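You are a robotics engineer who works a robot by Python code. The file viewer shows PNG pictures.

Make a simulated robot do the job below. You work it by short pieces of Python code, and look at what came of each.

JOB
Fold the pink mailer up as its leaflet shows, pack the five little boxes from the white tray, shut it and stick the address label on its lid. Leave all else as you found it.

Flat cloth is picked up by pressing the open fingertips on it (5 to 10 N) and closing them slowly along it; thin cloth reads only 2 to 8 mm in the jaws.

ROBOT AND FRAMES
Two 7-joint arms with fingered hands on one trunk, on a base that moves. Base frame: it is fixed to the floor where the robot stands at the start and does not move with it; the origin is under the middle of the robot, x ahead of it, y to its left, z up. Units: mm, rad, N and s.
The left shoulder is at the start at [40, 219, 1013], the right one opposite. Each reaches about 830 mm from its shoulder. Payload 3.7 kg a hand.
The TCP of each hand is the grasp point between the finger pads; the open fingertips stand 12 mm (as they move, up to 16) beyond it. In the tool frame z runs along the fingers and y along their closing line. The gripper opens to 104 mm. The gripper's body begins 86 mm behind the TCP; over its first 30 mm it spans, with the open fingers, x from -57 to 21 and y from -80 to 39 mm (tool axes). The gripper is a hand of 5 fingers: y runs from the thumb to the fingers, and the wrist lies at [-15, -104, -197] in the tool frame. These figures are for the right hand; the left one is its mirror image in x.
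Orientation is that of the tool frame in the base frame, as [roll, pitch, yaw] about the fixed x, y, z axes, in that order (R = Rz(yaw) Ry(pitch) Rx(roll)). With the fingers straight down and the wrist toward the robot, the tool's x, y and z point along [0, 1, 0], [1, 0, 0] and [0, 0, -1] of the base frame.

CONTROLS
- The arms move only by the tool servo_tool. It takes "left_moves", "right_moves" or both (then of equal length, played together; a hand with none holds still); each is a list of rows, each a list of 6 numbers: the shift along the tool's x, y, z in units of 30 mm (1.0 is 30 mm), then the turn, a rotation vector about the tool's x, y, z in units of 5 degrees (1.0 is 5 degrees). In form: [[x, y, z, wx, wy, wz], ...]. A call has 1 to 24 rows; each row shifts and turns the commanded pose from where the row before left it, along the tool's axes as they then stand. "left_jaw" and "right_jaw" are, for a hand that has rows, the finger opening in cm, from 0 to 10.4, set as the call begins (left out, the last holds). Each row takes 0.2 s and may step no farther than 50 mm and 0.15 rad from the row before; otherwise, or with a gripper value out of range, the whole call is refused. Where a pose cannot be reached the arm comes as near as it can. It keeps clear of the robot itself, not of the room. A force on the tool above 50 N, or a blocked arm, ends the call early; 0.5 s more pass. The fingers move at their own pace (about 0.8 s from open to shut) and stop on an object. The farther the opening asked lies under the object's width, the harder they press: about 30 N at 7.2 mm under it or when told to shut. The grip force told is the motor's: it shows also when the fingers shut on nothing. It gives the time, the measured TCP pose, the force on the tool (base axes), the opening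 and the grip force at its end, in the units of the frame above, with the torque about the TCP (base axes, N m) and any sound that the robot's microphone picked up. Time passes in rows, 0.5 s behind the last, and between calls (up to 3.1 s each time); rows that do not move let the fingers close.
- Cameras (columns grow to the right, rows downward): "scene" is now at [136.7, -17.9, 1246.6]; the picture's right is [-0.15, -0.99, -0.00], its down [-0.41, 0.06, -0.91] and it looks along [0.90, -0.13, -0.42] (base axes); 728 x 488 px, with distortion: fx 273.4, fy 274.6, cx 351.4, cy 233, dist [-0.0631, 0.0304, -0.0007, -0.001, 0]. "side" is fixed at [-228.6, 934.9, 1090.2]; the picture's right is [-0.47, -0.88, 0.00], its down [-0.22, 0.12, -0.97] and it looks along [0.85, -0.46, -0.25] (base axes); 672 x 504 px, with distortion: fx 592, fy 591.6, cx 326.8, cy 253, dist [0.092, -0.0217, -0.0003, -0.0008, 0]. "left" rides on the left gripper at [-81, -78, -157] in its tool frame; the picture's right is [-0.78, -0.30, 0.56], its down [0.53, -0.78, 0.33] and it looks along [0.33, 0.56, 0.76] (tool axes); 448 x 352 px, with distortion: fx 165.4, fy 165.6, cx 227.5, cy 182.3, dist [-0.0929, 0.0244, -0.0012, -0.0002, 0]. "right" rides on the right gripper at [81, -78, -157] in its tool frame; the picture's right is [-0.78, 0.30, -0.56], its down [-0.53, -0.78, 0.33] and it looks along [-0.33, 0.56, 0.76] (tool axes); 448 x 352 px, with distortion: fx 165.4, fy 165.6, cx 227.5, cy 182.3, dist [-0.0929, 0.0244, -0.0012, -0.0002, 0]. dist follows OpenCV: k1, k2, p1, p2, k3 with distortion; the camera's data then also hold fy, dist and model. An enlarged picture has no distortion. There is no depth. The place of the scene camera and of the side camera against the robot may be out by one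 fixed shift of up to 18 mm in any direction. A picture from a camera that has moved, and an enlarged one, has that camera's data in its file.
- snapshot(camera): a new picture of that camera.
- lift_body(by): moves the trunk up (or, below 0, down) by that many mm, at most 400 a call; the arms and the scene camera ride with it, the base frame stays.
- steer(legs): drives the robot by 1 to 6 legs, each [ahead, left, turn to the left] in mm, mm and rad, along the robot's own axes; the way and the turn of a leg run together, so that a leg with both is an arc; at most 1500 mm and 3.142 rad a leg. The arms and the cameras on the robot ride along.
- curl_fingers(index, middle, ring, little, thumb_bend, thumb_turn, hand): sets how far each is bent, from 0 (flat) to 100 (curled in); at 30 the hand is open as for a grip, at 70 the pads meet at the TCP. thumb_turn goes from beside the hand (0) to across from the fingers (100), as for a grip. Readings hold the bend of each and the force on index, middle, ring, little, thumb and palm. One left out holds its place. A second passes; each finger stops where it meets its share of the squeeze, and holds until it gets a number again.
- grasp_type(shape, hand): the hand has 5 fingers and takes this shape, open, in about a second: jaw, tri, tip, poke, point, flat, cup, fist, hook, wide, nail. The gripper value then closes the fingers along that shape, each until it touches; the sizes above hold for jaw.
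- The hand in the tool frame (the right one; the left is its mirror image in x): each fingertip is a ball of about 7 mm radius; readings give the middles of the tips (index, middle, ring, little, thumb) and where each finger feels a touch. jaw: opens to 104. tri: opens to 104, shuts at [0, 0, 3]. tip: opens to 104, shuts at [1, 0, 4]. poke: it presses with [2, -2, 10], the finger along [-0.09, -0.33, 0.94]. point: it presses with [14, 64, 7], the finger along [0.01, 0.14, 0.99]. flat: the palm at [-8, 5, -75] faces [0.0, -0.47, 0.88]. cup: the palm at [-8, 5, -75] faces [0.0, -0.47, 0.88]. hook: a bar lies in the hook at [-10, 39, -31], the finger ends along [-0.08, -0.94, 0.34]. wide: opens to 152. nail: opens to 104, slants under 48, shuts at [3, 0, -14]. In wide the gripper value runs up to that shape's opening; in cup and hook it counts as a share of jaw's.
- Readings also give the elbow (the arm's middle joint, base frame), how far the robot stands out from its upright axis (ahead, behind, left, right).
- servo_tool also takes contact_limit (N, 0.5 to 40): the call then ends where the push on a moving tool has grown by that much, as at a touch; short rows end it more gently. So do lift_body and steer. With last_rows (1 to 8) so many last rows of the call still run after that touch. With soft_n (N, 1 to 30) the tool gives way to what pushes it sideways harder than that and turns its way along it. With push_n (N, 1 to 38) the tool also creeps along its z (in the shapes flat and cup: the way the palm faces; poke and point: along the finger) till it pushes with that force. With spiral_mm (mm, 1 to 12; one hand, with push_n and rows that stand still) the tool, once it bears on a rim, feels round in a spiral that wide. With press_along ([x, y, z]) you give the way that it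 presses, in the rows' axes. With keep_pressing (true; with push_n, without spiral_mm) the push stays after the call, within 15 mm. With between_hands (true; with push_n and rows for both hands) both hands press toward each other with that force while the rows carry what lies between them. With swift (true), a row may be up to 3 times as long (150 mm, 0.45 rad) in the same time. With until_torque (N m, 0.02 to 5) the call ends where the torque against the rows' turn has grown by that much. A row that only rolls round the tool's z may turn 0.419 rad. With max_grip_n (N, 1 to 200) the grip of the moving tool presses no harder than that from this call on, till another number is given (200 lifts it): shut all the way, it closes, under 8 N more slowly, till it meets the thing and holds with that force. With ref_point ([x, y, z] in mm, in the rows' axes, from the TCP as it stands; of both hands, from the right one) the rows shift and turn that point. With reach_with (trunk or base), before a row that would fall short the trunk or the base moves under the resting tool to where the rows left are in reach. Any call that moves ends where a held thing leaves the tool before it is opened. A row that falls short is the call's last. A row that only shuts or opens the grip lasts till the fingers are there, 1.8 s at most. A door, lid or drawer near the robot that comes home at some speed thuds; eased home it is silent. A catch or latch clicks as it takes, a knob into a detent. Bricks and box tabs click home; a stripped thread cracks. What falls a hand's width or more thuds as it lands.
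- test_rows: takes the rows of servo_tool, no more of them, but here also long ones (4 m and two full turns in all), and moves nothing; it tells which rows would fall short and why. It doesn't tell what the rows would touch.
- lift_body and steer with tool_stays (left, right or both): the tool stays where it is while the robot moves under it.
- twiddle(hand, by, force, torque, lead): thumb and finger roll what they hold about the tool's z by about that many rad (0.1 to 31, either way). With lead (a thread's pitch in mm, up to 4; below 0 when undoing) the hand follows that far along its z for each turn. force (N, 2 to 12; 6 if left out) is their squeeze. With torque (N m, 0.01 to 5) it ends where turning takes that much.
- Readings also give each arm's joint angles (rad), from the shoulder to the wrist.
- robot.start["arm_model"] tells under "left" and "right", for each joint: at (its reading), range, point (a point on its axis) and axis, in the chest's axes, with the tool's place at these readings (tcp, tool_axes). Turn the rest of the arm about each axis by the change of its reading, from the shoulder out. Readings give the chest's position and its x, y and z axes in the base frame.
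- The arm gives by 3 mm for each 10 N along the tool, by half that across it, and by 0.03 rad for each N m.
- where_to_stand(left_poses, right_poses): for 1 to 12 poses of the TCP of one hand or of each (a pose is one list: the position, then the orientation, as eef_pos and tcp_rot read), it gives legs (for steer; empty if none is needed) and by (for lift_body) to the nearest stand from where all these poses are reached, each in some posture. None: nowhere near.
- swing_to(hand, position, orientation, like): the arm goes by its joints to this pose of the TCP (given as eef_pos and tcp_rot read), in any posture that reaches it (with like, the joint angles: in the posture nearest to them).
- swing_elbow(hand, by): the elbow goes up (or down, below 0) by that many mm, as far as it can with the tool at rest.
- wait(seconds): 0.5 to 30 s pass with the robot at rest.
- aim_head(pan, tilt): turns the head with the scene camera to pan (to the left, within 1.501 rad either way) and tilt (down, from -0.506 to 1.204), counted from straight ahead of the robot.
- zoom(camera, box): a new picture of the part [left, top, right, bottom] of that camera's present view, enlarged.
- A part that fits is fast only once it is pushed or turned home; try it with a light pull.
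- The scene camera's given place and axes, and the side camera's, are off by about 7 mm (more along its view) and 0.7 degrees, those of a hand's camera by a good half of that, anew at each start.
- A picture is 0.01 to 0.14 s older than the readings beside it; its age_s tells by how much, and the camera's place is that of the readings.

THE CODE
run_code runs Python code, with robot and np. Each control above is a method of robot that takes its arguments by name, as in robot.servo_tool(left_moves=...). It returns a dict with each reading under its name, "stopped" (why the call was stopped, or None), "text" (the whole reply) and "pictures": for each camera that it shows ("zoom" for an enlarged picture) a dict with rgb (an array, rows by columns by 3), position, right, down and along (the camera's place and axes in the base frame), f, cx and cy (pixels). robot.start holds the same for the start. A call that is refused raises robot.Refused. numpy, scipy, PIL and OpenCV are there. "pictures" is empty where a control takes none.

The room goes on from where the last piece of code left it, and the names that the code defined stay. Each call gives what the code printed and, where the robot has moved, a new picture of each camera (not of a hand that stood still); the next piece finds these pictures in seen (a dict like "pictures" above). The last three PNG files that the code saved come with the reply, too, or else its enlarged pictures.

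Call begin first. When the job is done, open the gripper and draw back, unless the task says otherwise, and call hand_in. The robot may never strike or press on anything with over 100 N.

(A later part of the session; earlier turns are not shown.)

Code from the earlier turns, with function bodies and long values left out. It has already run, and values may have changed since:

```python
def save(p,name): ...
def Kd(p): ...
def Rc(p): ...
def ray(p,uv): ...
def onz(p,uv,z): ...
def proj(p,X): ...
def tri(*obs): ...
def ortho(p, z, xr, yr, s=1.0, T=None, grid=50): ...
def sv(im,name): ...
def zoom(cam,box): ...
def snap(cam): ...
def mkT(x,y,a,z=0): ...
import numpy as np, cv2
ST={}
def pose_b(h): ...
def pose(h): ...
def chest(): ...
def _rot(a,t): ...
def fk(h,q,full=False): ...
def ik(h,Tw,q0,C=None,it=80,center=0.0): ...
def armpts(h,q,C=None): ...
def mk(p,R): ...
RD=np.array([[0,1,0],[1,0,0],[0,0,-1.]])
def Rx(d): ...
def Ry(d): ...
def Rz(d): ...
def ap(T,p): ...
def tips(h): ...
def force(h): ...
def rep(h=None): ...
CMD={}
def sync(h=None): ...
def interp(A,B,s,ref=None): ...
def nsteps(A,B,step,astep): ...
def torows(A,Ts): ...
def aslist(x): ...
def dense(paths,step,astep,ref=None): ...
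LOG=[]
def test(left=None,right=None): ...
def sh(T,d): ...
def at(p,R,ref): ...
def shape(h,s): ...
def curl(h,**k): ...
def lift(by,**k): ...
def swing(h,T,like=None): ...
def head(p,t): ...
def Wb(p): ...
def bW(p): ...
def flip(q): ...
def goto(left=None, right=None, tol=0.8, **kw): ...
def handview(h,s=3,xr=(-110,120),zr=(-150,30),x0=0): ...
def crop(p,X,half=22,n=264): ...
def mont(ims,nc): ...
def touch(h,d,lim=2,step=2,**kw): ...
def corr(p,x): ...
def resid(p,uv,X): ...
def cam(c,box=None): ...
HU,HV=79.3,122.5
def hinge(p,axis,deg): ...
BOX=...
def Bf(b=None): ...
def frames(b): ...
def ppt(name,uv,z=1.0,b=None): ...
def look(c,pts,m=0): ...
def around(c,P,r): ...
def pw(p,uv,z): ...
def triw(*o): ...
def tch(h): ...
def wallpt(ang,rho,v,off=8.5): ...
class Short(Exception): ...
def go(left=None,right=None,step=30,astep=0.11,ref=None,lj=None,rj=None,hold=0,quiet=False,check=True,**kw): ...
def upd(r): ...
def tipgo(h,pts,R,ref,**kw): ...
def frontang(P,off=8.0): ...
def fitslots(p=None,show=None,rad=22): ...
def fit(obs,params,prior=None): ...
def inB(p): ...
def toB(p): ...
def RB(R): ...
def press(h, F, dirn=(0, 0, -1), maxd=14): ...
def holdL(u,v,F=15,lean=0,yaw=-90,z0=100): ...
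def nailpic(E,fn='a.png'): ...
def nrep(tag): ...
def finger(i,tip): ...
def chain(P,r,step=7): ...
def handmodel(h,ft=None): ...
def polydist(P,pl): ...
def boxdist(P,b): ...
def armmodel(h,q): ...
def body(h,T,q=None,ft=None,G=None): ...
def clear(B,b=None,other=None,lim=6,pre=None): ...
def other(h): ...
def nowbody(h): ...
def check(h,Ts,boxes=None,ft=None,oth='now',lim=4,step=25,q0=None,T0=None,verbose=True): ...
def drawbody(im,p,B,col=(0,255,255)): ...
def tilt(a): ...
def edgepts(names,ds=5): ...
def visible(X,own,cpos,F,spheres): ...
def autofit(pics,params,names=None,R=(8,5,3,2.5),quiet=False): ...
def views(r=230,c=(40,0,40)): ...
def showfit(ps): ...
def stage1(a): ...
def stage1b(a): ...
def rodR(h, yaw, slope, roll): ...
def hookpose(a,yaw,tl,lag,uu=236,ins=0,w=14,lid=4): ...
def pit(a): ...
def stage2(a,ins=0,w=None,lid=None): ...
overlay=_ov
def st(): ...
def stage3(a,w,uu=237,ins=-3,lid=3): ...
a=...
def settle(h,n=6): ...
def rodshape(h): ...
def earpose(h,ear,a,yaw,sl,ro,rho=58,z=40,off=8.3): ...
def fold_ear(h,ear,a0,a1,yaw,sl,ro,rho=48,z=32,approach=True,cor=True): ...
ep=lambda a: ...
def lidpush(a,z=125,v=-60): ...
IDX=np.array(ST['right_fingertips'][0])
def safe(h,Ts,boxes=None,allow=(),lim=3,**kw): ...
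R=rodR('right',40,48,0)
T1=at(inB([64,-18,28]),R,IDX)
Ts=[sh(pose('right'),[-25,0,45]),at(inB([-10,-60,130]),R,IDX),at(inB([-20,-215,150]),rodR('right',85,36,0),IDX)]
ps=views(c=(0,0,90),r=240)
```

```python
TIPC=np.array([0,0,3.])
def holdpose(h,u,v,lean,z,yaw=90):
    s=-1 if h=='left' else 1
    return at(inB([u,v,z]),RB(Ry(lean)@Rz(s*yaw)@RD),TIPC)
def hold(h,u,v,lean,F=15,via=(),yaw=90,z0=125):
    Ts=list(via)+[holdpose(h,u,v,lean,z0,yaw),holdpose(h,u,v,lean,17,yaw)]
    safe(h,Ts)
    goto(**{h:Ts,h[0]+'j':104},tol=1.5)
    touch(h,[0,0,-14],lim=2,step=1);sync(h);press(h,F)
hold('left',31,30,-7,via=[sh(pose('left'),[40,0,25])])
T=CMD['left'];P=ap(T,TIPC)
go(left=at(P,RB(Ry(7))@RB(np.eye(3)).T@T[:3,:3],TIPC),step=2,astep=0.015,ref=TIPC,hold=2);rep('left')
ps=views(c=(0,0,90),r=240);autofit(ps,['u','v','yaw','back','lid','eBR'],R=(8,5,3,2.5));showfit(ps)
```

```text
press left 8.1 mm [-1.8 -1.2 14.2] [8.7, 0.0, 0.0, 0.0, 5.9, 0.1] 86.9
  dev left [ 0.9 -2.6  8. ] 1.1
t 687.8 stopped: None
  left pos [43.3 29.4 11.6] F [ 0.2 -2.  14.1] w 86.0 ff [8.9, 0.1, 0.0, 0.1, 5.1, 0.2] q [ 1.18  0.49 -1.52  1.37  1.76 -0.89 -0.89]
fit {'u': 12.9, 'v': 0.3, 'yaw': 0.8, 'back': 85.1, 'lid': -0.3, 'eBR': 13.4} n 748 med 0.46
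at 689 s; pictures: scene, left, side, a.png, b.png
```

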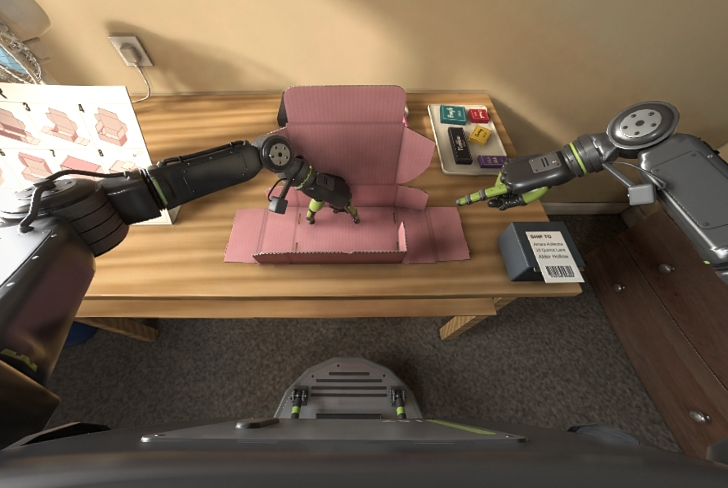

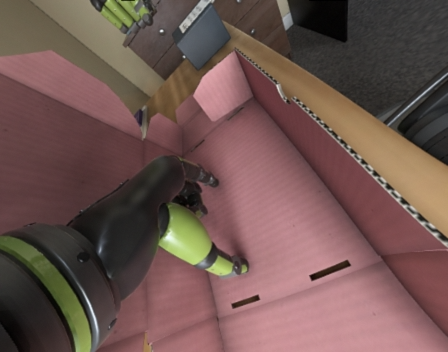

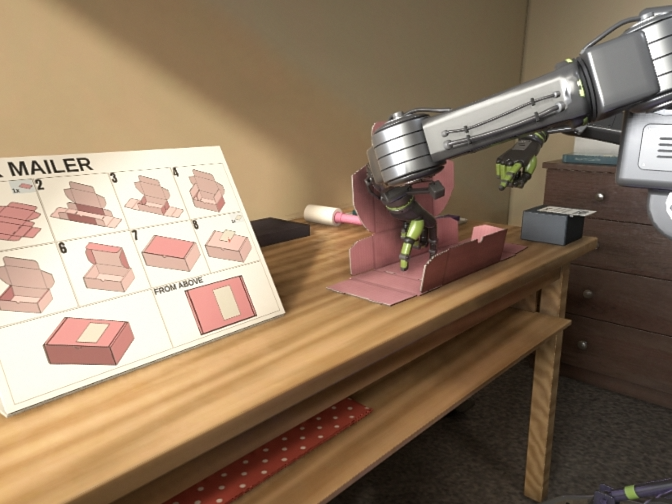

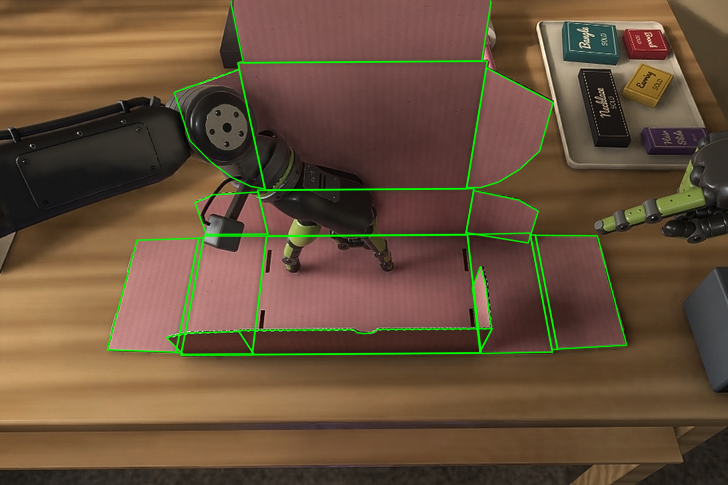

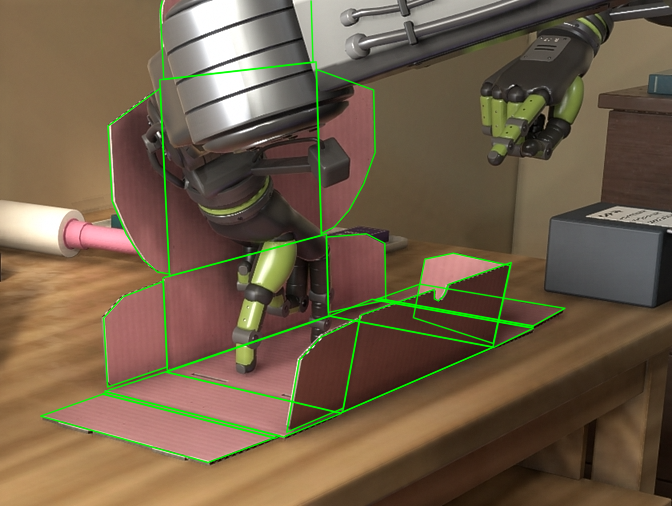

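```python
def fold_ear(h,ear,a0,a1,yaw,sl,ro,rho=52,z=27,via=(),dry=False,start=True):
    s=1 if ear[-1]=='L' else -1;wall='front' if ear[1]=='F' else 'back'
    yw=lambda a: np.interp(a,[0,70],yaw) if np.ndim(yaw) else yaw
    ep=lambda a: earpose(h,ear,a,yw(a),sl,ro,rho=rho,z=z)[0]
    outv=RB(np.eye(3))@np.array([0,s,0.])
    A=np.linspace(a0,a1,int(np.ceil((a1-a0)/9))+1)
    pre=list(via)+[sh(ep(a0-13),outv*65+[0,0,30]),sh(ep(a0-13),outv*35+[0,0,10]),ep(a0-13)] if start else []
    if dry:
        check(h,pre+[ep(a) for a in A[::2]]+[ep(a1)],[dict(BOX)]*len(pre)+[dict(BOX,**{ear:float(a)}) for a in list(A[::2])+[a1]],lim=6);return
    if start: safe(h,pre,lim=2);goto(**{h:pre},tol=1.5)
    else: sync(h)
    for i in range(0,len(A),2):
        r=go(**{h:[ep(a) for a in A[i:i+2]]},step=4,hold=1,contact_limit=4,quiet=True);a=A[i:i+2][-1];f=max(ST[h+'_finger forces'])
        print(round(a),f,end=' | ')
        if r['stopped'] or f>3: print('ABORT',r['stopped']);BOX[ear]=float(a);return False
    BOX[ear]=a1-4
    ps=views(c=(0,s*60,50),r=150);autofit(ps,['u','v','yaw',wall,ear],R=(12,8,5,3,2.5))
    print('  tip on ear',ap(np.linalg.inv(frames(BOX)[ear]),tips(h)[0]));sv(overlay(ps[0]),'c.png');peak=BOX[ear]
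    go(**{h:sh(CMD[h],outv*55)},step=5,hold=1,quiet=True);BOX[ear]=peak-27
    ps=views(c=(0,s*60,50),r=150);autofit(ps,['u','v','yaw',wall,ear],R=(12,8,5,3,2.5));showfit(ps);return True
fold_ear('right','eBR',13,118,(82,90),36,0,via=[sh(pose('right'),[30,-45,-50])],dry=True)
```

```text
0 q [ 0.76  0.94 -0.63  1.22  1.8  -1.53 -1.45] margin 0.48  {'thumb/disp': 10.9}
1 q [ 0.97  0.66 -0.72  0.75  1.66 -1.5  -1.59] margin 0.48  {}
2 q [ 0.92  0.63 -0.73  0.8   1.65 -1.44 -1.54] margin 0.54  {}
3 q [ 0.89  0.6  -0.74  0.88  1.63 -1.38 -1.47] margin 0.6  {}
4 q [ 0.87  0.62 -0.74  0.93  1.64 -1.39 -1.47] margin 0.61  {'index/eBR': -0.8}
5 q [ 0.84  0.65 -0.74  1.    1.65 -1.4  -1.46] margin 0.6  {'index/eBR': 0.1}
6 q [ 0.82  0.66 -0.74  1.06  1.65 -1.41 -1.45] margin 0.6  {'index/eBR': 0.1}
7 q [ 0.81  0.67 -0.75  1.11  1.65 -1.41 -1.43] margin 0.6  {'index/eBR': 0.1}
8 q [ 0.79  0.67 -0.76  1.17  1.64 -1.4  -1.39] margin 0.61  {'index/eBR': 0.1}
9 q [ 0.78  0.65 -0.77  1.21  1.63 -1.38 -1.35] margin 0.63  {'index/eBR': 0.1}
10 q [ 0.79  0.63 -0.78  1.21  1.61 -1.36 -1.32] margin 0.65  {'index/eBR': 0.1}
11 q [ 0.79  0.63 -0.78  1.21  1.61 -1.36 -1.32] margin 0.65  {'index/eBR': 0.1}
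at 689 s; pictures: none, as the robot has not moved
```

```python
fold_ear('right','eBR',13,118,(82,90),36,0,via=[sh(pose('right'),[40,-40,-30])])
```

```text
22 0.7 | 39 1.0 | 57 0.6 | 74 0.4 | 92 0.9 | 109 0.7 | 118 0.4 | fit {'u': 12.3, 'v': 0.5, 'yaw': 1.0, 'back': 85.1, 'eBR': 115.2} n 424 med 0.47
  tip on ear [ 102.47 -189.54  -18.93]
fit {'u': 20.5, 'v': -0.3, 'yaw': 5.3, 'back': 102.7, 'eBR': 82.4} n 363 med 0.46
at 718 s; pictures: scene, right, side, c.png, a.png, b.png
```

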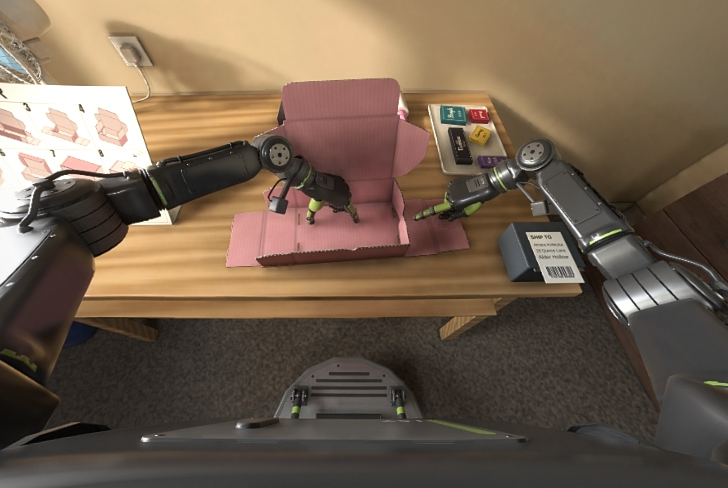

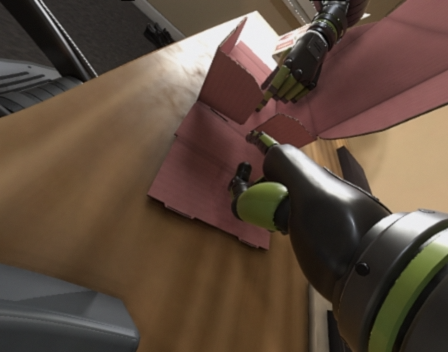

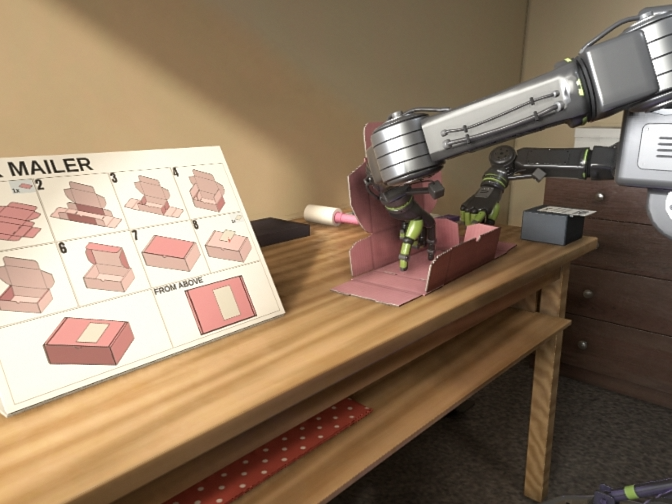

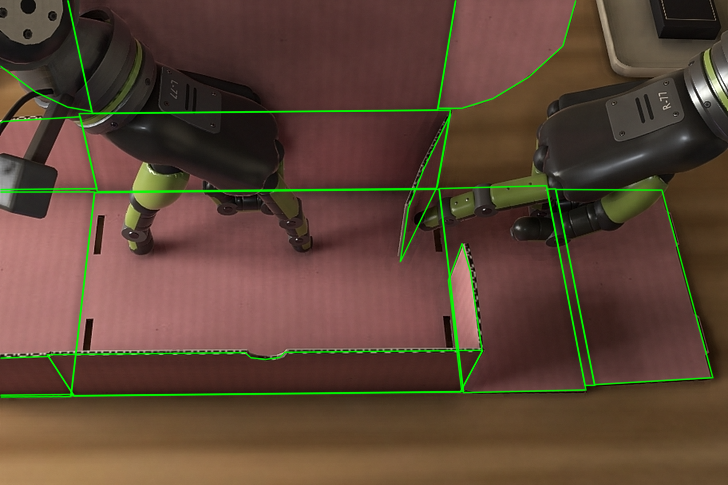

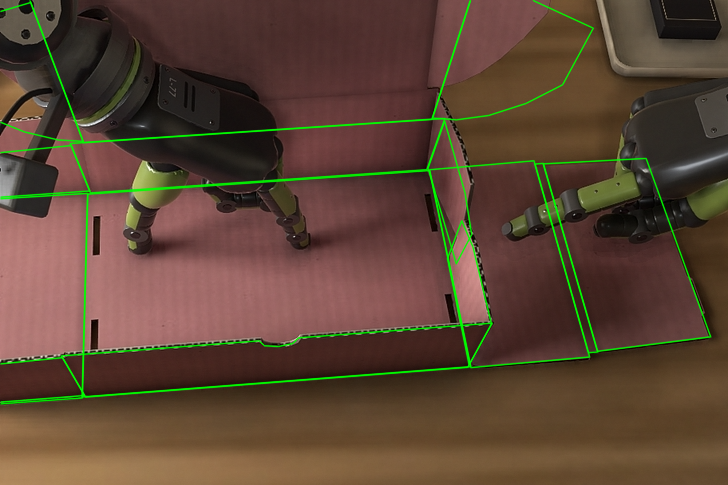

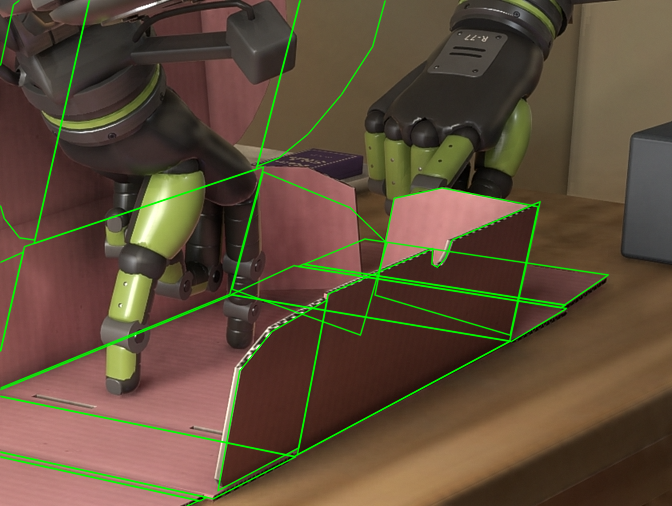

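```python
for t in LOG[-4:]:
    print('\n'.join(l for l in t.split('\n') if l.startswith(('time','right_eef','right_tcp','right_contact','right_finger','right_touch','right_bend','right_joint','left_eef','left_contact','left_finger forces','chest pos')) or not l.startswith(('left','right','chest','head','trunk','robot','stands'))));print()
BOX.update(back=80,wR=40)
ps=views(c=(0,0,90),r=240);autofit(ps,['u','v','yaw','back','lid','eBR','wR','front','eFR','wL'],R=(16,12,8,5,3,2.5));showfit(ps)
```

```text
time: 707.2
left_eef_pos: [750.6, 184.6, 761.9]
left_contact_force: [1.1, -0.2, 14.4]
left_finger forces: [8.6, 0.1, 0.1, 0.1, 5.6, 0.1]
right_eef_pos: [838.7, -50.7, 753.9]
right_tcp_rot: [3.067, -0.006, -2.787]
right_contact_force: [-0.3, -1.0, -0.9]
right_finger_force: 0.1
right_bend: [0.0, 100.0, 100.0, 100.0, 100.0, 93.0]
right_finger forces: [0.9, 0.1, 0.1, 0.0, 0.0, 0.0]
right_fingertips: [[4.6, 102.0, -31.9], [-9.0, -7.4, -58.4], [-24.3, -9.7, -62.9], [-35.7, -9.0, -67.7], [10.3, 37.1, -34.6]]
right_touch: [[0.5, 109.7, -34.0], -, -, -, -]
right_joint angles: [0.75, 0.684, -0.74, 1.251, 1.63, -1.389, -1.346]
chest position: [303.3, -9.8, 1129.2]

time: 709.5
left_eef_pos: [750.5, 185.1, 761.9]
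left_contact_force: [1.9, -1.2, 14.7]
left_finger forces: [8.3, 0.0, 0.0, 0.0, 6.2, 0.0]
right_eef_pos: [838.2, -41.0, 745.8]
right_tcp_rot: [3.063, -0.004, -2.782]
right_contact_force: [0.6, -0.3, 0.6]
right_finger_force: 0.0
right_bend: [0.0, 100.0, 100.0, 100.0, 100.0, 93.0]
right_finger forces: [0.7, 0.0, 0.0, 0.1, 0.0, 0.0]
right_fingertips: [[2.3, 98.5, -27.0], [-9.0, -7.4, -58.4], [-24.3, -9.7, -62.9], [-35.7, -9.0, -67.7], [10.3, 37.1, -34.6]]
right_touch: [[-2.7, 106.1, -27.7], -, -, -, -]
right_joint angles: [0.749, 0.658, -0.749, 1.234, 1.616, -1.374, -1.347]
chest position: [303.1, -9.7, 1129.2]

time: 711.3
left_eef_pos: [750.4, 185.1, 761.9]
left_contact_force: [0.2, -0.4, 15.2]
left_finger forces: [8.5, 0.0, 0.0, 0.1, 6.0, 0.0]
right_eef_pos: [832.5, -31.0, 751.3]
right_tcp_rot: [3.065, -0.007, -2.784]
right_contact_force: [-0.6, -0.4, -0.1]
right_finger_force: 0.5
right_bend: [0.0, 100.0, 100.0, 100.0, 100.0, 93.0]
right_finger forces: [0.4, 0.0, 0.1, 0.0, 0.1, 0.1]
right_fingertips: [[22.3, 95.1, -23.7], [-9.0, -7.4, -58.4], [-24.3, -9.7, -62.9], [-35.7, -9.0, -67.7], [10.3, 37.1, -34.6]]
right_touch: [[20.1, 103.7, -24.0], -, -, -, -]
right_joint angles: [0.75, 0.649, -0.752, 1.265, 1.604, -1.368, -1.309]
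chest position: [303.2, -9.6, 1129.2]

time: 717.3
left_eef_pos: [754.3, 187.5, 762.1]
left_contact_force: [2.7, 1.3, 14.4]
left_finger forces: [9.1, 0.1, 0.0, 0.0, 5.7, 0.0]
right_eef_pos: [853.5, -80.0, 751.4]
right_tcp_rot: [3.065, -0.007, -2.786]
right_contact_force: [-0.5, 0.1, -0.3]
right_finger_force: 0.1
right_bend: [0.0, 100.0, 100.0, 100.0, 100.0, 93.0]
right_finger forces: [0.0, 0.0, 0.0, 0.0, 0.0, 0.0]
right_fingertips: [[11.9, 96.0, -25.3], [-9.0, -7.4, -58.4], [-24.3, -9.7, -62.9], [-35.7, -9.0, -67.7], [10.3, 37.1, -34.6]]
right_joint angles: [0.756, 0.705, -0.71, 1.171, 1.651, -1.433, -1.436]
chest position: [303.5, -9.5, 1129.2]

fit {'u': 21.1, 'v': -0.7, 'yaw': 5.1, 'back': 82.3, 'lid': -0.6, 'eBR': 84.7, 'wR': 19.3, 'front': 82.1, 'eFR': 92.0, 'wL': 3.3} n 711 med 0.44
at 721 s; pictures: a.png, b.png
```

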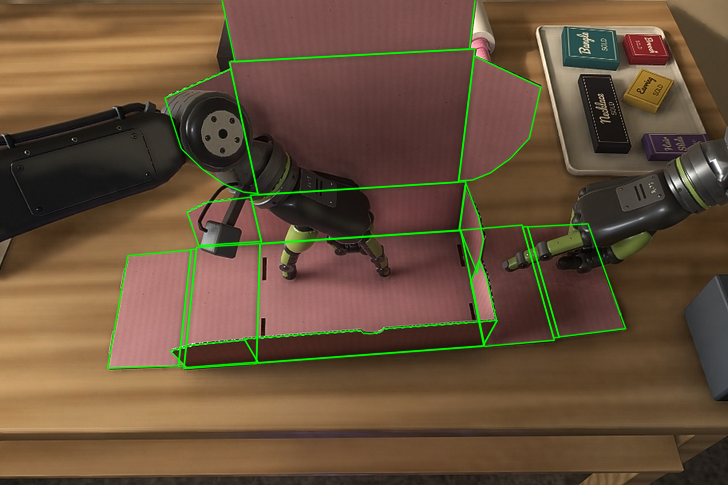

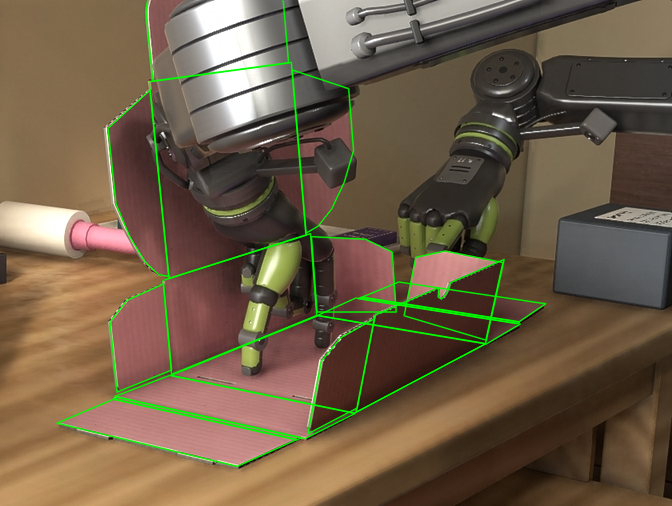

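```python
ROD={'right':np.array([12,96,-24.5]),'left':np.array([-12,96,-24.5])}
def earpose(h,ear,a,yaw,sl,ro,rho=58,z=40,off=8.3):
    s=1 if ear[-1]=='L' else -1;f=-1 if ear[1]=='F' else 1
    b=dict(BOX,**{ear:a});P=ppt(ear,(f*(HU+z),s*(120.3+rho)),1-off,b)
    return at(P,rodR(h,yaw,sl,ro),ROD[h]),b
sync()
Tr=[sh(pose('right'),[-10,-20,50]),mk(inB([-20,-230,150]),RB(Rz(85)@RD))]
safe('right',Tr);go(right=Tr,step=15,quiet=True)
shape('right','tip')
T=pose('left');Tl=[sh(T,[0,0,10]),sh(T,[-25,0,25]),sh(T,[-40,0,110]),at(inB([-40,215,150]),rodR('left',-85,40,0),ROD['left'])]
safe('left',Tl[1:],allow=['index/base','thumb/base','palm/lid','little/lid','little/back','palm/back','wrist/lid','wrist/wL','fore/wL','index/table','thumb/table'])
go(left=Tl,step=12,quiet=True)
print(rodshape('left'))
ps=views(c=(0,0,90),r=240);autofit(ps,['u','v','yaw','back','lid','eBR','wR','front','eFR','wL','eBL','eFL'],R=(10,8,5,3,2.5));showfit(ps)
```

```text
left [[-12.3, 92.6, -22.1], [11.0, -6.4, -56.5], [25.2, -10.4, -62.1], [35.9, -10.3, -67.0], [-11.8, 32.3, -22.7]]
[-12.3  92.6 -22.1]
fit {'u': 21.0, 'v': -0.2, 'yaw': 5.0, 'back': 82.9, 'lid': -1.4, 'eBR': 84.2, 'wR': 16.7, 'front': 82.4, 'eFR': 91.5, 'wL': 0.6, 'eBL': -1.2, 'eFL': -1.4} n 807 med 0.41
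at 745 s; pictures: scene, right, left, side, a.png, b.png
```

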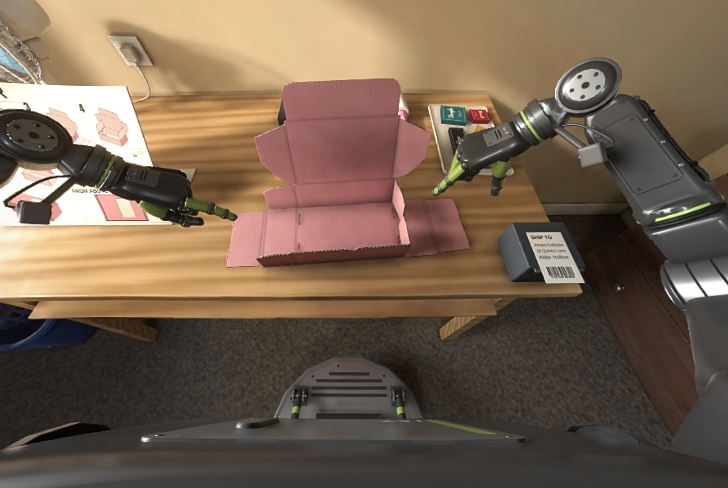

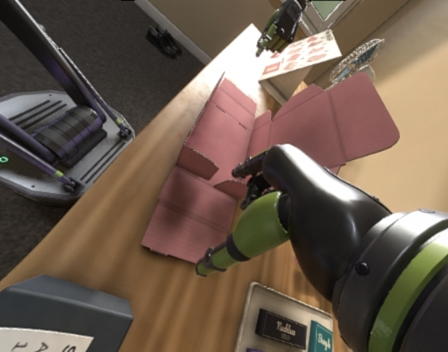

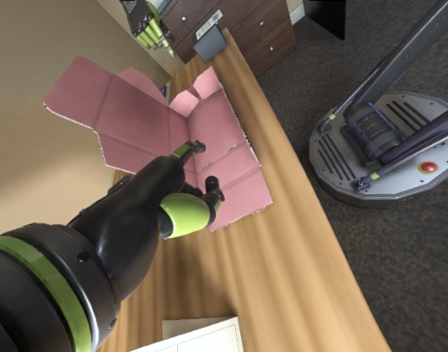

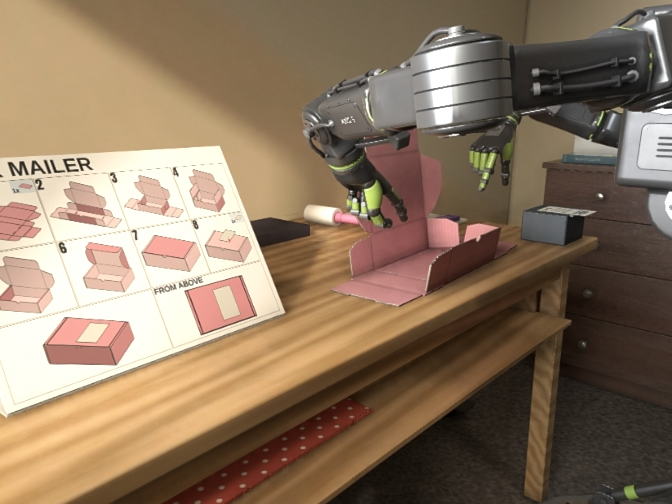

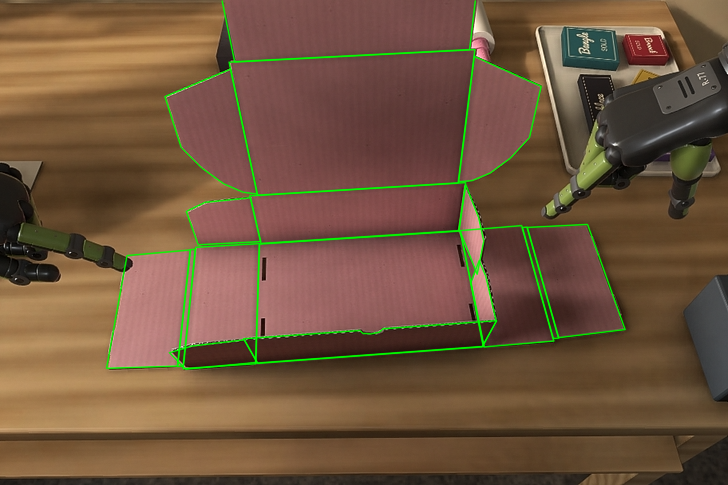

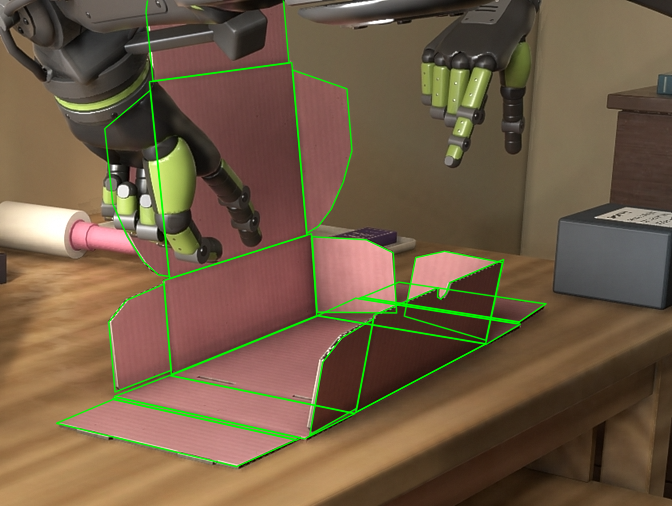

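```python
ROD['left']=np.array([-12.3,93,-22.3])
for u,lean,yaw in[(31,0,90),(35,-3,85),(35,0,80),(38,0,78),(40,0,75)]:
    T=holdpose('right',u,-25,lean,8,yaw);q=ik('right',T,ST['right_joint angles'])[0]
    print(u,lean,yaw,q.round(2),{k[0]+'/'+k[1]:v for k,v in clear(body('right',T,q),dict(BOX,back=85,lid=0),lim=12).items() if k[1] not in('base','table')})
fold_ear('left','eFL',0,116,-90,42,0,z=24,dry=True)
fold_ear('left','eBL',0,119,(-80,-90),36,0,dry=True,via=[sh(pose('left'),[30,40,-20])])
```

```text
31 0 90 [ 0.89  0.3  -0.95  1.23  1.38 -1.29 -1.03] {'little/back': 5.1, 'palm/back': 7.7, 'little/lid': 5.3, 'palm/lid': 1.2, 'wrist/lid': 4.1, 'fore/lid': 8.3, 'wrist/wR': -6.3, 'fore/wR': -2.3}
35 -3 85 [ 0.86  0.34 -0.95  1.32  1.31 -1.21 -0.92] {'little/back': 2.7, 'palm/back': 9.1, 'little/lid': 3.9, 'palm/lid': 0.9, 'wrist/wR': 8.3}
35 0 80 [ 0.86  0.33 -0.95  1.31  1.3  -1.21 -0.82] {'ring/back': 10.9, 'little/back': -1.0, 'palm/back': 4.5, 'ring/lid': 12.0, 'little/lid': -1.3, 'palm/lid': -4.5, 'wrist/wR': 7.0, 'fore/wR': 11.1}
38 0 78 [ 0.86  0.34 -0.95  1.31  1.29 -1.19 -0.79] {'ring/back': 7.3, 'little/back': -4.3, 'palm/back': 3.3, 'ring/lid': 8.2, 'little/lid': -4.7, 'palm/lid': -7.7, 'wrist/wR': 7.7, 'fore/wR': 11.8}
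40 0 75 [ 0.86  0.34 -0.95  1.33  1.26 -1.17 -0.72] {'ring/back': 4.6, 'little/back': -6.6, 'palm/back': 2.8, 'ring/lid': 5.2, 'little/lid': -7.2, 'palm/lid': -9.9, 'wrist/wR': 11.2}
0 q [ 1.04  1.4  -1.47  1.84  2.01 -0.94 -1.33] margin 0.67  {}
1 q [ 1.02  1.33 -1.5   1.86  1.94 -0.86 -1.25] margin 0.65  {}
2 q [ 1.02  1.25 -1.52  1.89  1.85 -0.81 -1.13] margin 0.62  {'index/eFL': 2.1}
3 q [ 1.03  1.23 -1.51  1.85  1.87 -0.84 -1.15] margin 0.67  {'index/eFL': -6.7}
4 q [ 1.05  1.2  -1.5   1.79  1.89 -0.87 -1.17] margin 0.73  {'index/eFL': -2.6}
5 q [ 1.07  1.16 -1.49  1.74  1.9  -0.89 -1.17] margin 0.78  {'index/eFL': -1.5}
6 q [ 1.08  1.11 -1.49  1.7   1.9  -0.91 -1.16] margin 0.82  {'index/eFL': -0.3}
7 q [ 1.1   1.07 -1.49  1.67  1.89 -0.91 -1.13] margin 0.84  {'index/eFL': 0.5}
8 q [ 1.11  1.03 -1.49  1.66  1.87 -0.91 -1.09] margin 0.85  {'index/eFL': 0.5}
9 q [ 1.12  0.99 -1.5   1.67  1.84 -0.9  -1.04] margin 0.84  {'index/eFL': 0.5}
10 q [ 1.12  0.98 -1.51  1.68  1.82 -0.89 -1.01] margin 0.83  {'index/eFL': 0.5}
0 q [ 1.2   1.26 -1.37  1.55  2.09 -1.19 -1.3 ] margin 0.77  {}
1 q [ 1.13  0.88 -1.35  0.95  2.17 -1.16 -1.51] margin 0.69  {'wrist/leaf': -11.5, 'wrist/leaftop': -15.0, 'fore/leaftop': -10.9}
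2 q [ 1.11  0.84 -1.37  0.98  2.16 -1.09 -1.48] margin 0.7  {'wrist/leaf': -5.9, 'fore/leaf': -1.2, 'wrist/leaftop': -17.5, 'fore/leaftop': -13.5}
3 q [ 1.1   0.8  -1.39  1.02  2.13 -1.02 -1.41] margin 0.72  {'index/eBL': 3.7, 'wrist/leaf': -5.5, 'fore/leaf': -1.6, 'wrist/leaftop': -13.1, 'fore/leaftop': -9.3}
4 q [ 1.09  0.84 -1.39  1.1   2.12 -1.   -1.39] margin 0.74  {'index/eBL': -6.0, 'wrist/leaf': 0.4, 'fore/leaf': 4.2, 'wrist/leaftop': 4.0, 'fore/leaftop': 7.8}
5 q [ 1.08  0.87 -1.39  1.14  2.12 -1.02 -1.41] margin 0.74  {'index/eBL': -1.3, 'wrist/leaf': 1.7, 'fore/leaf': 5.5, 'wrist/leaftop': 9.1, 'fore/leaftop': 12.9}
6 q [ 1.08  0.89 -1.4   1.19  2.12 -1.02 -1.42] margin 0.74  {'index/eBL': 0.3, 'wrist/leaf': 6.4, 'fore/leaf': 10.2}
7 q [ 1.08  0.89 -1.4   1.23  2.11 -1.03 -1.42] margin 0.75  {'index/eBL': 0.4, 'wrist/leaf': 14.3}
8 q [ 1.09  0.88 -1.41  1.25  2.1  -1.04 -1.42] margin 0.76  {'index/eBL': 0.5}
9 q [ 1.09  0.88 -1.42  1.3   2.08 -1.01 -1.37] margin 0.78  {'index/eBL': 0.5}
10 q [ 1.1   0.86 -1.43  1.33  2.06 -0.98 -1.33] margin 0.8  {'index/eBL': 0.5}
11 q [ 1.11  0.83 -1.44  1.32  2.04 -0.97 -1.3 ] margin 0.82  {'index/eBL': 0.4}
12 q [ 1.11  0.83 -1.44  1.32  2.04 -0.97 -1.3 ] margin 0.82  {'index/eBL': 0.4}
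at 745 s; pictures: none, as the robot has not moved
```

```python
def fold_ear(h,ear,a0,a1,yaw,sl,ro,rho=50,z=27,via=(),dry=False,start=True):
    s=1 if ear[-1]=='L' else -1;wall='front' if ear[1]=='F' else 'back'
    iv=lambda x,a: np.interp(a,[5,80],x) if np.ndim(x) else x
    ep=lambda a: earpose(h,ear,a,iv(yaw,a),iv(sl,a),ro,rho=rho,z=z)[0]
    outv=RB(np.eye(3))@np.array([0,s,0.])
    A=np.linspace(a0,a1,int(np.ceil((a1-a0)/9))+1)
    pre=list(via)+[sh(ep(a0-15),outv*35+[0,0,50]),sh(ep(a0-15),outv*10+[0,0,15]),ep(a0-15)] if start else []
    if dry:
        check(h,pre+[ep(a) for a in A[::2]]+[ep(a1)],[dict(BOX)]*len(pre)+[dict(BOX,**{ear:float(a)}) for a in list(A[::2])+[a1]],lim=6);return
    if start: safe(h,pre,lim=1.5);goto(**{h:pre},tol=1.5)
    else: sync(h)
    for i in range(0,len(A),2):
        r=go(**{h:[ep(a) for a in A[i:i+2]]},step=4,hold=1,contact_limit=4,quiet=True);a=A[i:i+2][-1];f=max(ST[h+'_finger forces'])
        print(round(a),f,end=' | ')
        if r['stopped'] or f>3: print('ABORT',r['stopped']);BOX[ear]=float(a);return False
    BOX[ear]=a1-4
    ps=views(c=(0,s*60,50),r=150);autofit(ps,['u','v','yaw',wall,ear],R=(12,8,5,3,2.5))
    print('  tip on ear',ap(np.linalg.inv(frames(BOX)[ear]),tips(h)[0]),ST[h+'_fingertips'][0]);sv(overlay(ps[0]),'c.png');peak=BOX[ear]
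    go(**{h:[ep(a1-12),ep(a1-24),sh(ep(a1-24),outv*40)]},step=5,hold=1,quiet=True);BOX[ear]=peak-27
    ps=views(c=(0,s*60,50),r=150);autofit(ps,['u','v','yaw',wall,ear],R=(12,8,5,3,2.5));showfit(ps);return True
hold('right',33,-25,-4,yaw=85,via=[mk(inB([-20,-120,150]),RB(Rz(85)@RD))],F=18)
T=CMD['right'];P=ap(T,TIPC)
go(right=at(P,RB(Ry(2))@RB(np.eye(3)).T@T[:3,:3],TIPC),step=2,astep=0.015,ref=TIPC,hold=2,quiet=True);rep('right')
ps=views(c=(0,0,90),r=240);autofit(ps,['u','v','yaw','back','lid','front'],R=(8,5,3,2.5))
fold_ear('left','eFL',0,117,-90,44,0,z=24)
```

```text
press right 10.5 mm [-2.   0.3 17.4] [7.6, 0.0, 0.0, 0.0, 10.1, 0.0] 90.0
t 761.2 stopped: None
  right pos [ 58.3 -19.3  12.2] F [-1.3 -0.8 17.7] w 88.0 ff [7.8, 0.1, 0.1, 0.6, 9.5, 0.1] q [ 0.87  0.34 -0.96  1.32  1.33 -1.21 -0.91]
fit {'u': 21.1, 'v': -0.2, 'yaw': 5.1, 'back': 82.4, 'lid': -0.8, 'front': 82.3} n 633 med 0.37
9 0.3 | 27 1.2 | 45 1.5 | 63 0.9 | 81 1.1 | 99 0.7 | 117 0.8 | fit {'u': 21.3, 'v': -0.3, 'yaw': 5.1, 'front': 83.9, 'eFL': 122.9} n 485 med 0.44
  tip on ear [-103.8   169.7    -8.87] [-11.9, 95.4, -22.2]
fit {'u': 21.3, 'v': -0.4, 'yaw': 5.1, 'front': 83.0, 'eFL': 93.8} n 464 med 0.41
at 790 s; pictures: scene, right, left, side, c.png, a.png, b.png
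```

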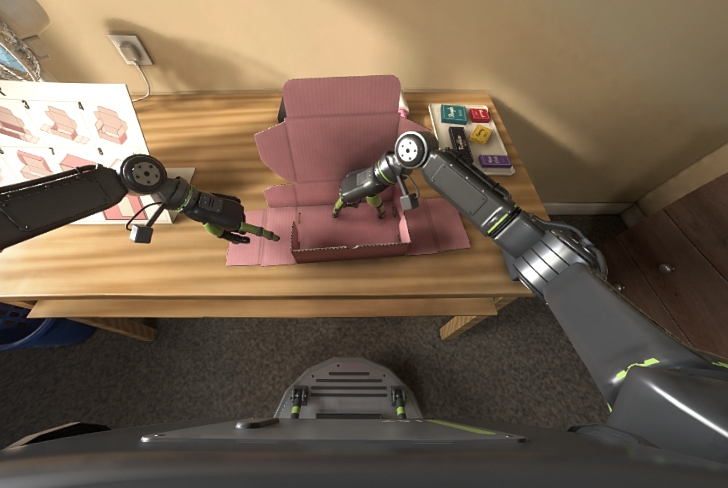

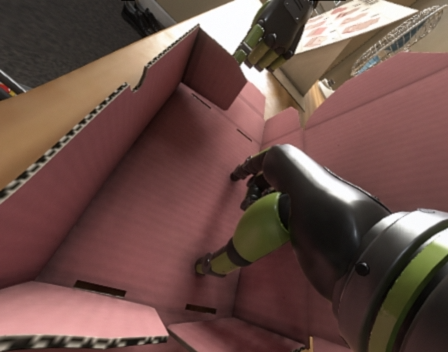

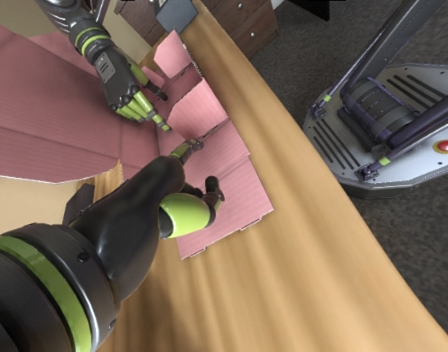

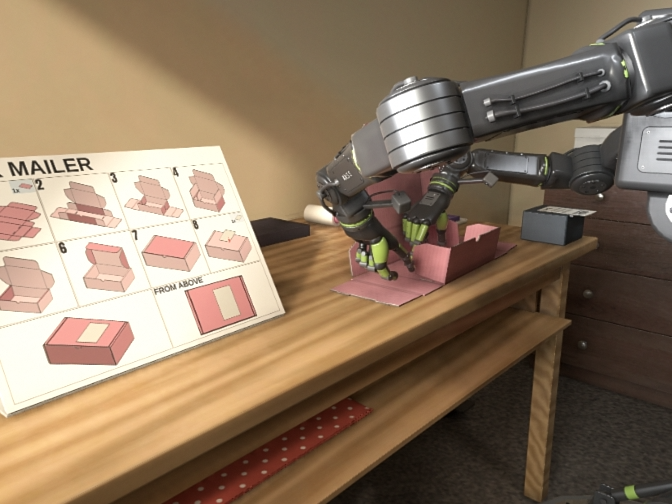

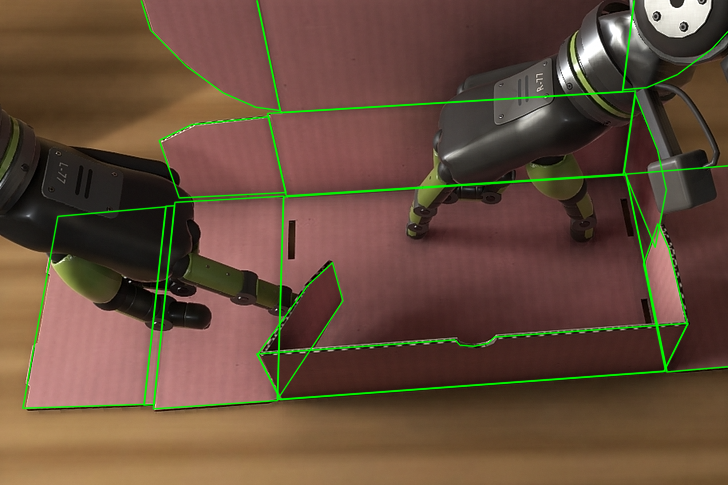

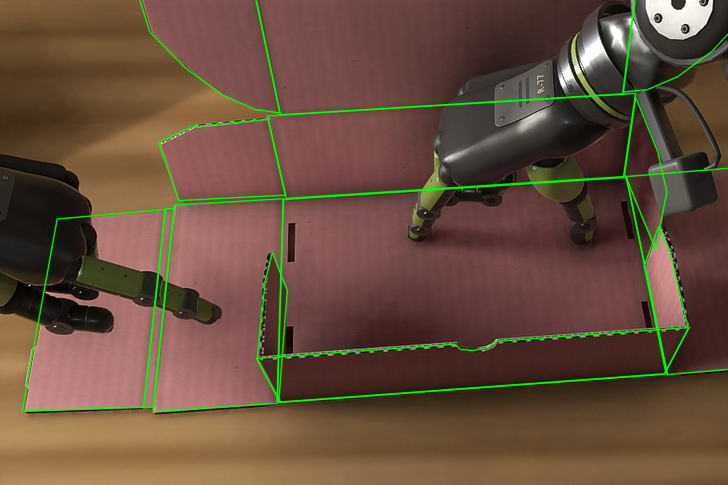

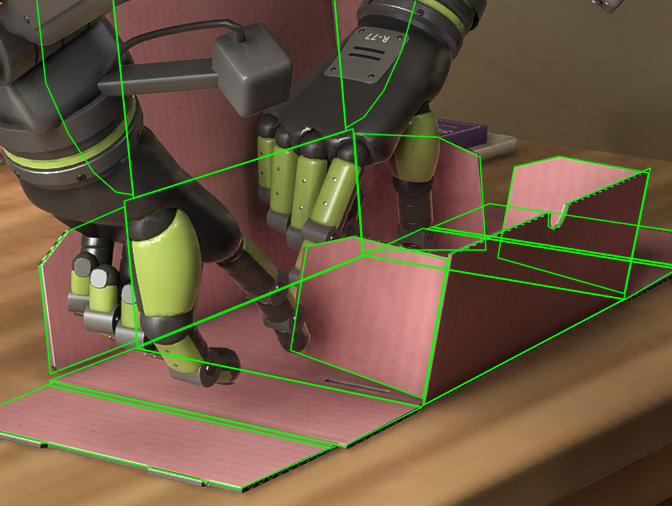

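```python
via=[sh(pose('left'),[0,40,40]),sh(pose('left'),[10,70,70])]
Tm=earpose('left','eBL',-15,-85,54,0,rho=50,z=27)[0]
via+=[sh(Tm,[-70,65,60]),sh(Tm,[0,55,60])]
fold_ear('left','eBL',0,112,(-85,-90),(54,38),0,dry=True,via=via)
```

```text
0 q [ 1.22  1.18 -1.5   1.64  1.98 -1.07 -1.21] margin 0.86  {}
1 q [ 1.27  1.2  -1.46  1.57  2.03 -1.18 -1.27] margin 0.83  {}
2 q [ 1.36  1.05 -1.5   1.43  1.85 -1.24 -1.1 ] margin 0.77  {}
3 q [ 1.39  0.8  -1.49  1.04  1.88 -1.31 -1.23] margin 0.7  {'wrist/leaftop': 2.5, 'fore/leaftop': 6.4}
4 q [ 1.37  0.79 -1.5   1.1   1.86 -1.27 -1.18] margin 0.74  {}
5 q [ 1.32  0.74 -1.52  1.08  1.84 -1.19 -1.16] margin 0.78  {}
6 q [ 1.29  0.71 -1.52  1.06  1.83 -1.16 -1.16] margin 0.84  {}
7 q [ 1.29  0.76 -1.53  1.15  1.82 -1.15 -1.12] margin 0.86  {'index/eBL': -4.4}
8 q [ 1.26  0.81 -1.51  1.21  1.85 -1.12 -1.14] margin 0.88  {'index/eBL': -3.1}
9 q [ 1.22  0.85 -1.49  1.26  1.9  -1.09 -1.19] margin 0.91  {'index/eBL': -3.2}
10 q [ 1.18  0.88 -1.46  1.29  1.95 -1.07 -1.24] margin 0.91  {'index/eBL': -2.4}
11 q [ 1.14  0.88 -1.44  1.31  2.   -1.05 -1.29] margin 0.86  {'index/eBL': -2.7}
12 q [ 1.12  0.87 -1.42  1.32  2.03 -1.03 -1.31] margin 0.83  {'index/eBL': -2.7}
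13 q [ 1.12  0.85 -1.43  1.34  2.01 -1.   -1.27] margin 0.85  {'index/eBL': -2.6}
14 q [ 1.13  0.84 -1.44  1.34  2.   -1.   -1.26] margin 0.86  {'index/eBL': -2.4}
at 790 s; pictures: none, as the robot has not moved
```

```python
via[-2:]=[sh(Tm,[-70,50,70]),sh(Tm,[0,42,70])]
fold_ear('left','eBL',0,110,(-85,-90),(54,38),0,via=via)
```

```text
8 0.8 | 25 1.1 | 42 1.3 | 59 0.8 | 76 0.6 | 93 0.9 | 110 0.9 | fit {'u': 21.3, 'v': -0.3, 'yaw': 5.1, 'back': 82.9, 'eBL': 102.8} n 476 med 0.46
  tip on ear [111.7  172.17   0.14] [-11.3, 94.8, -23.1]
fit {'u': 21.4, 'v': -0.4, 'yaw': 5.1, 'back': 82.5, 'eBL': 84.7} n 500 med 0.43
at 819 s; pictures: scene, left, side, c.png, a.png, b.png
```

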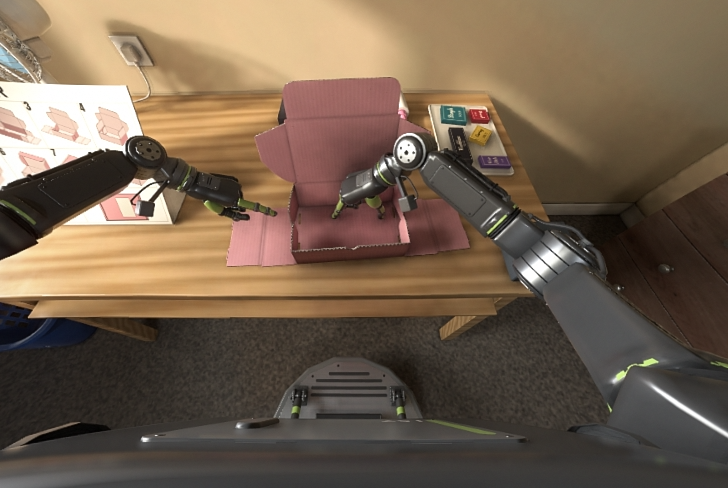

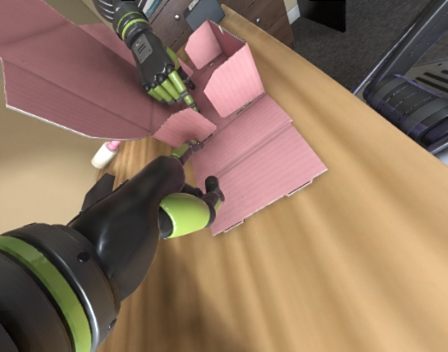

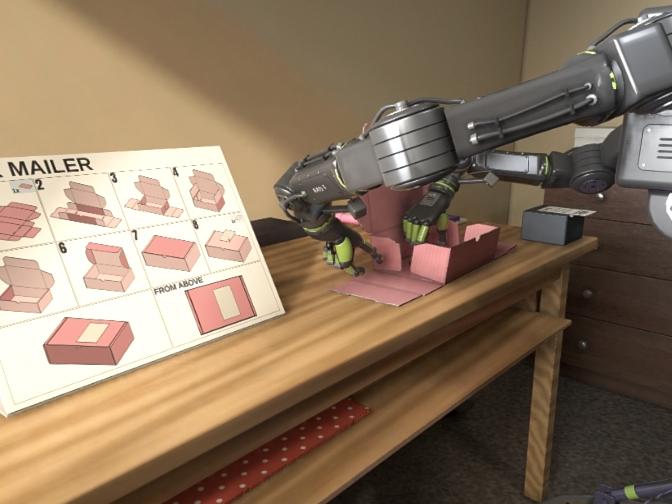

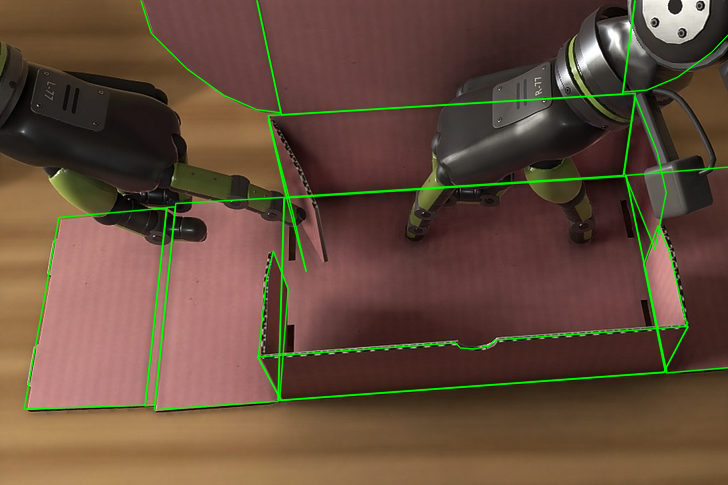

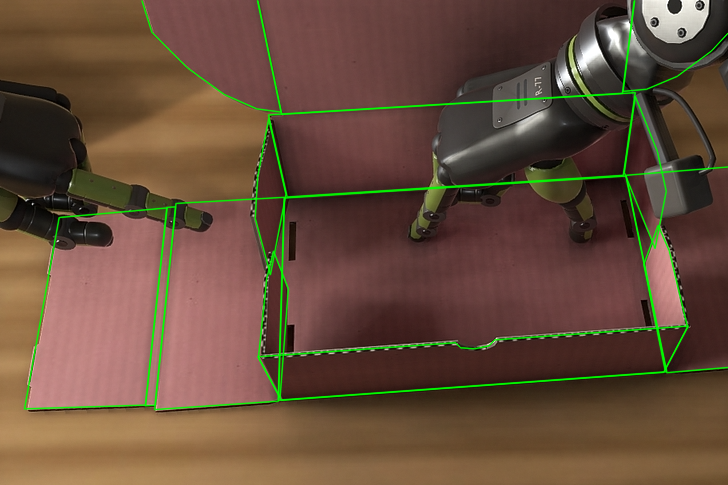

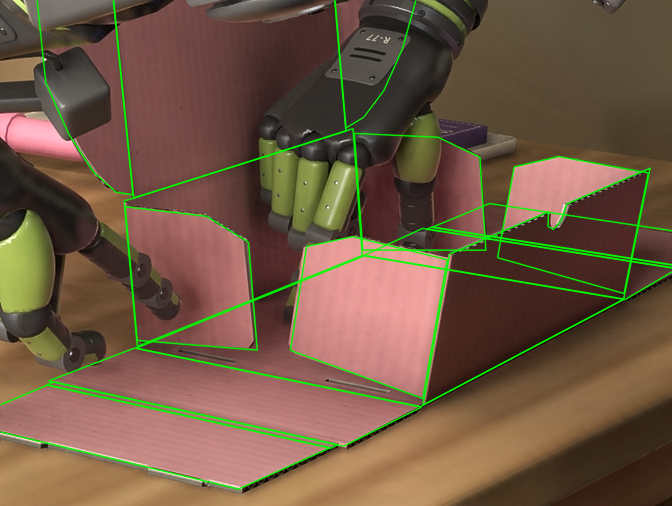

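```python
RLr=rodR('left',-55,35,0)
fp=lambda a: at(ppt('front',(-HU-55,75),-7.5,dict(BOX,front=a)),RLr,ROD['left'])
sync('left')
Ts=[sh(pose('left'),[-10,40,50]),sh(pose('left'),[-120,40,70]),sh(fp(70),[-25,30,50]),fp(72)]
safe('left',Ts);goto(left=Ts,tol=1.5)
for a in(84,89,93,96):
    r=go(left=fp(a),step=2,hold=2,contact_limit=4,quiet=True);print(a,ST['left_finger forces'][0],r['stopped'])
    if ST['left_finger forces'][0]>2.2 or r['stopped']: break
BOX['front']=a-1;ps=views(c=(-20,0,50),r=170);autofit(ps,['u','v','yaw','front','eFL','eFR'])
upd(robot.wait(seconds=10))
go(left=fp(72),step=3,hold=1,quiet=True);BOX['front']=87
ps=views(c=(-20,0,50),r=170);autofit(ps,['u','v','yaw','front','eFL','eFR']);showfit(ps)
```

```text
Traceback (most recent call last):
  File "code88", line 6, in <module>
    safe('left',Ts);goto(left=Ts,tol=1.5)
                    ~~~~^^^^^^^^^^^^^^^^^
  File "code15", line 7, in goto
    r=go(left,right,**kw)
Short: left hand would fall short: row 13 (row 13: joint 4 at its end (1 is at the shoulder); short by 9.0 mm and 0.035 rad; another posture of the arm reaches the last pose; with reach_with the robot looks for a place from which the rows are in reach) (of 16)
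at 822 s; pictures: scene, side
```

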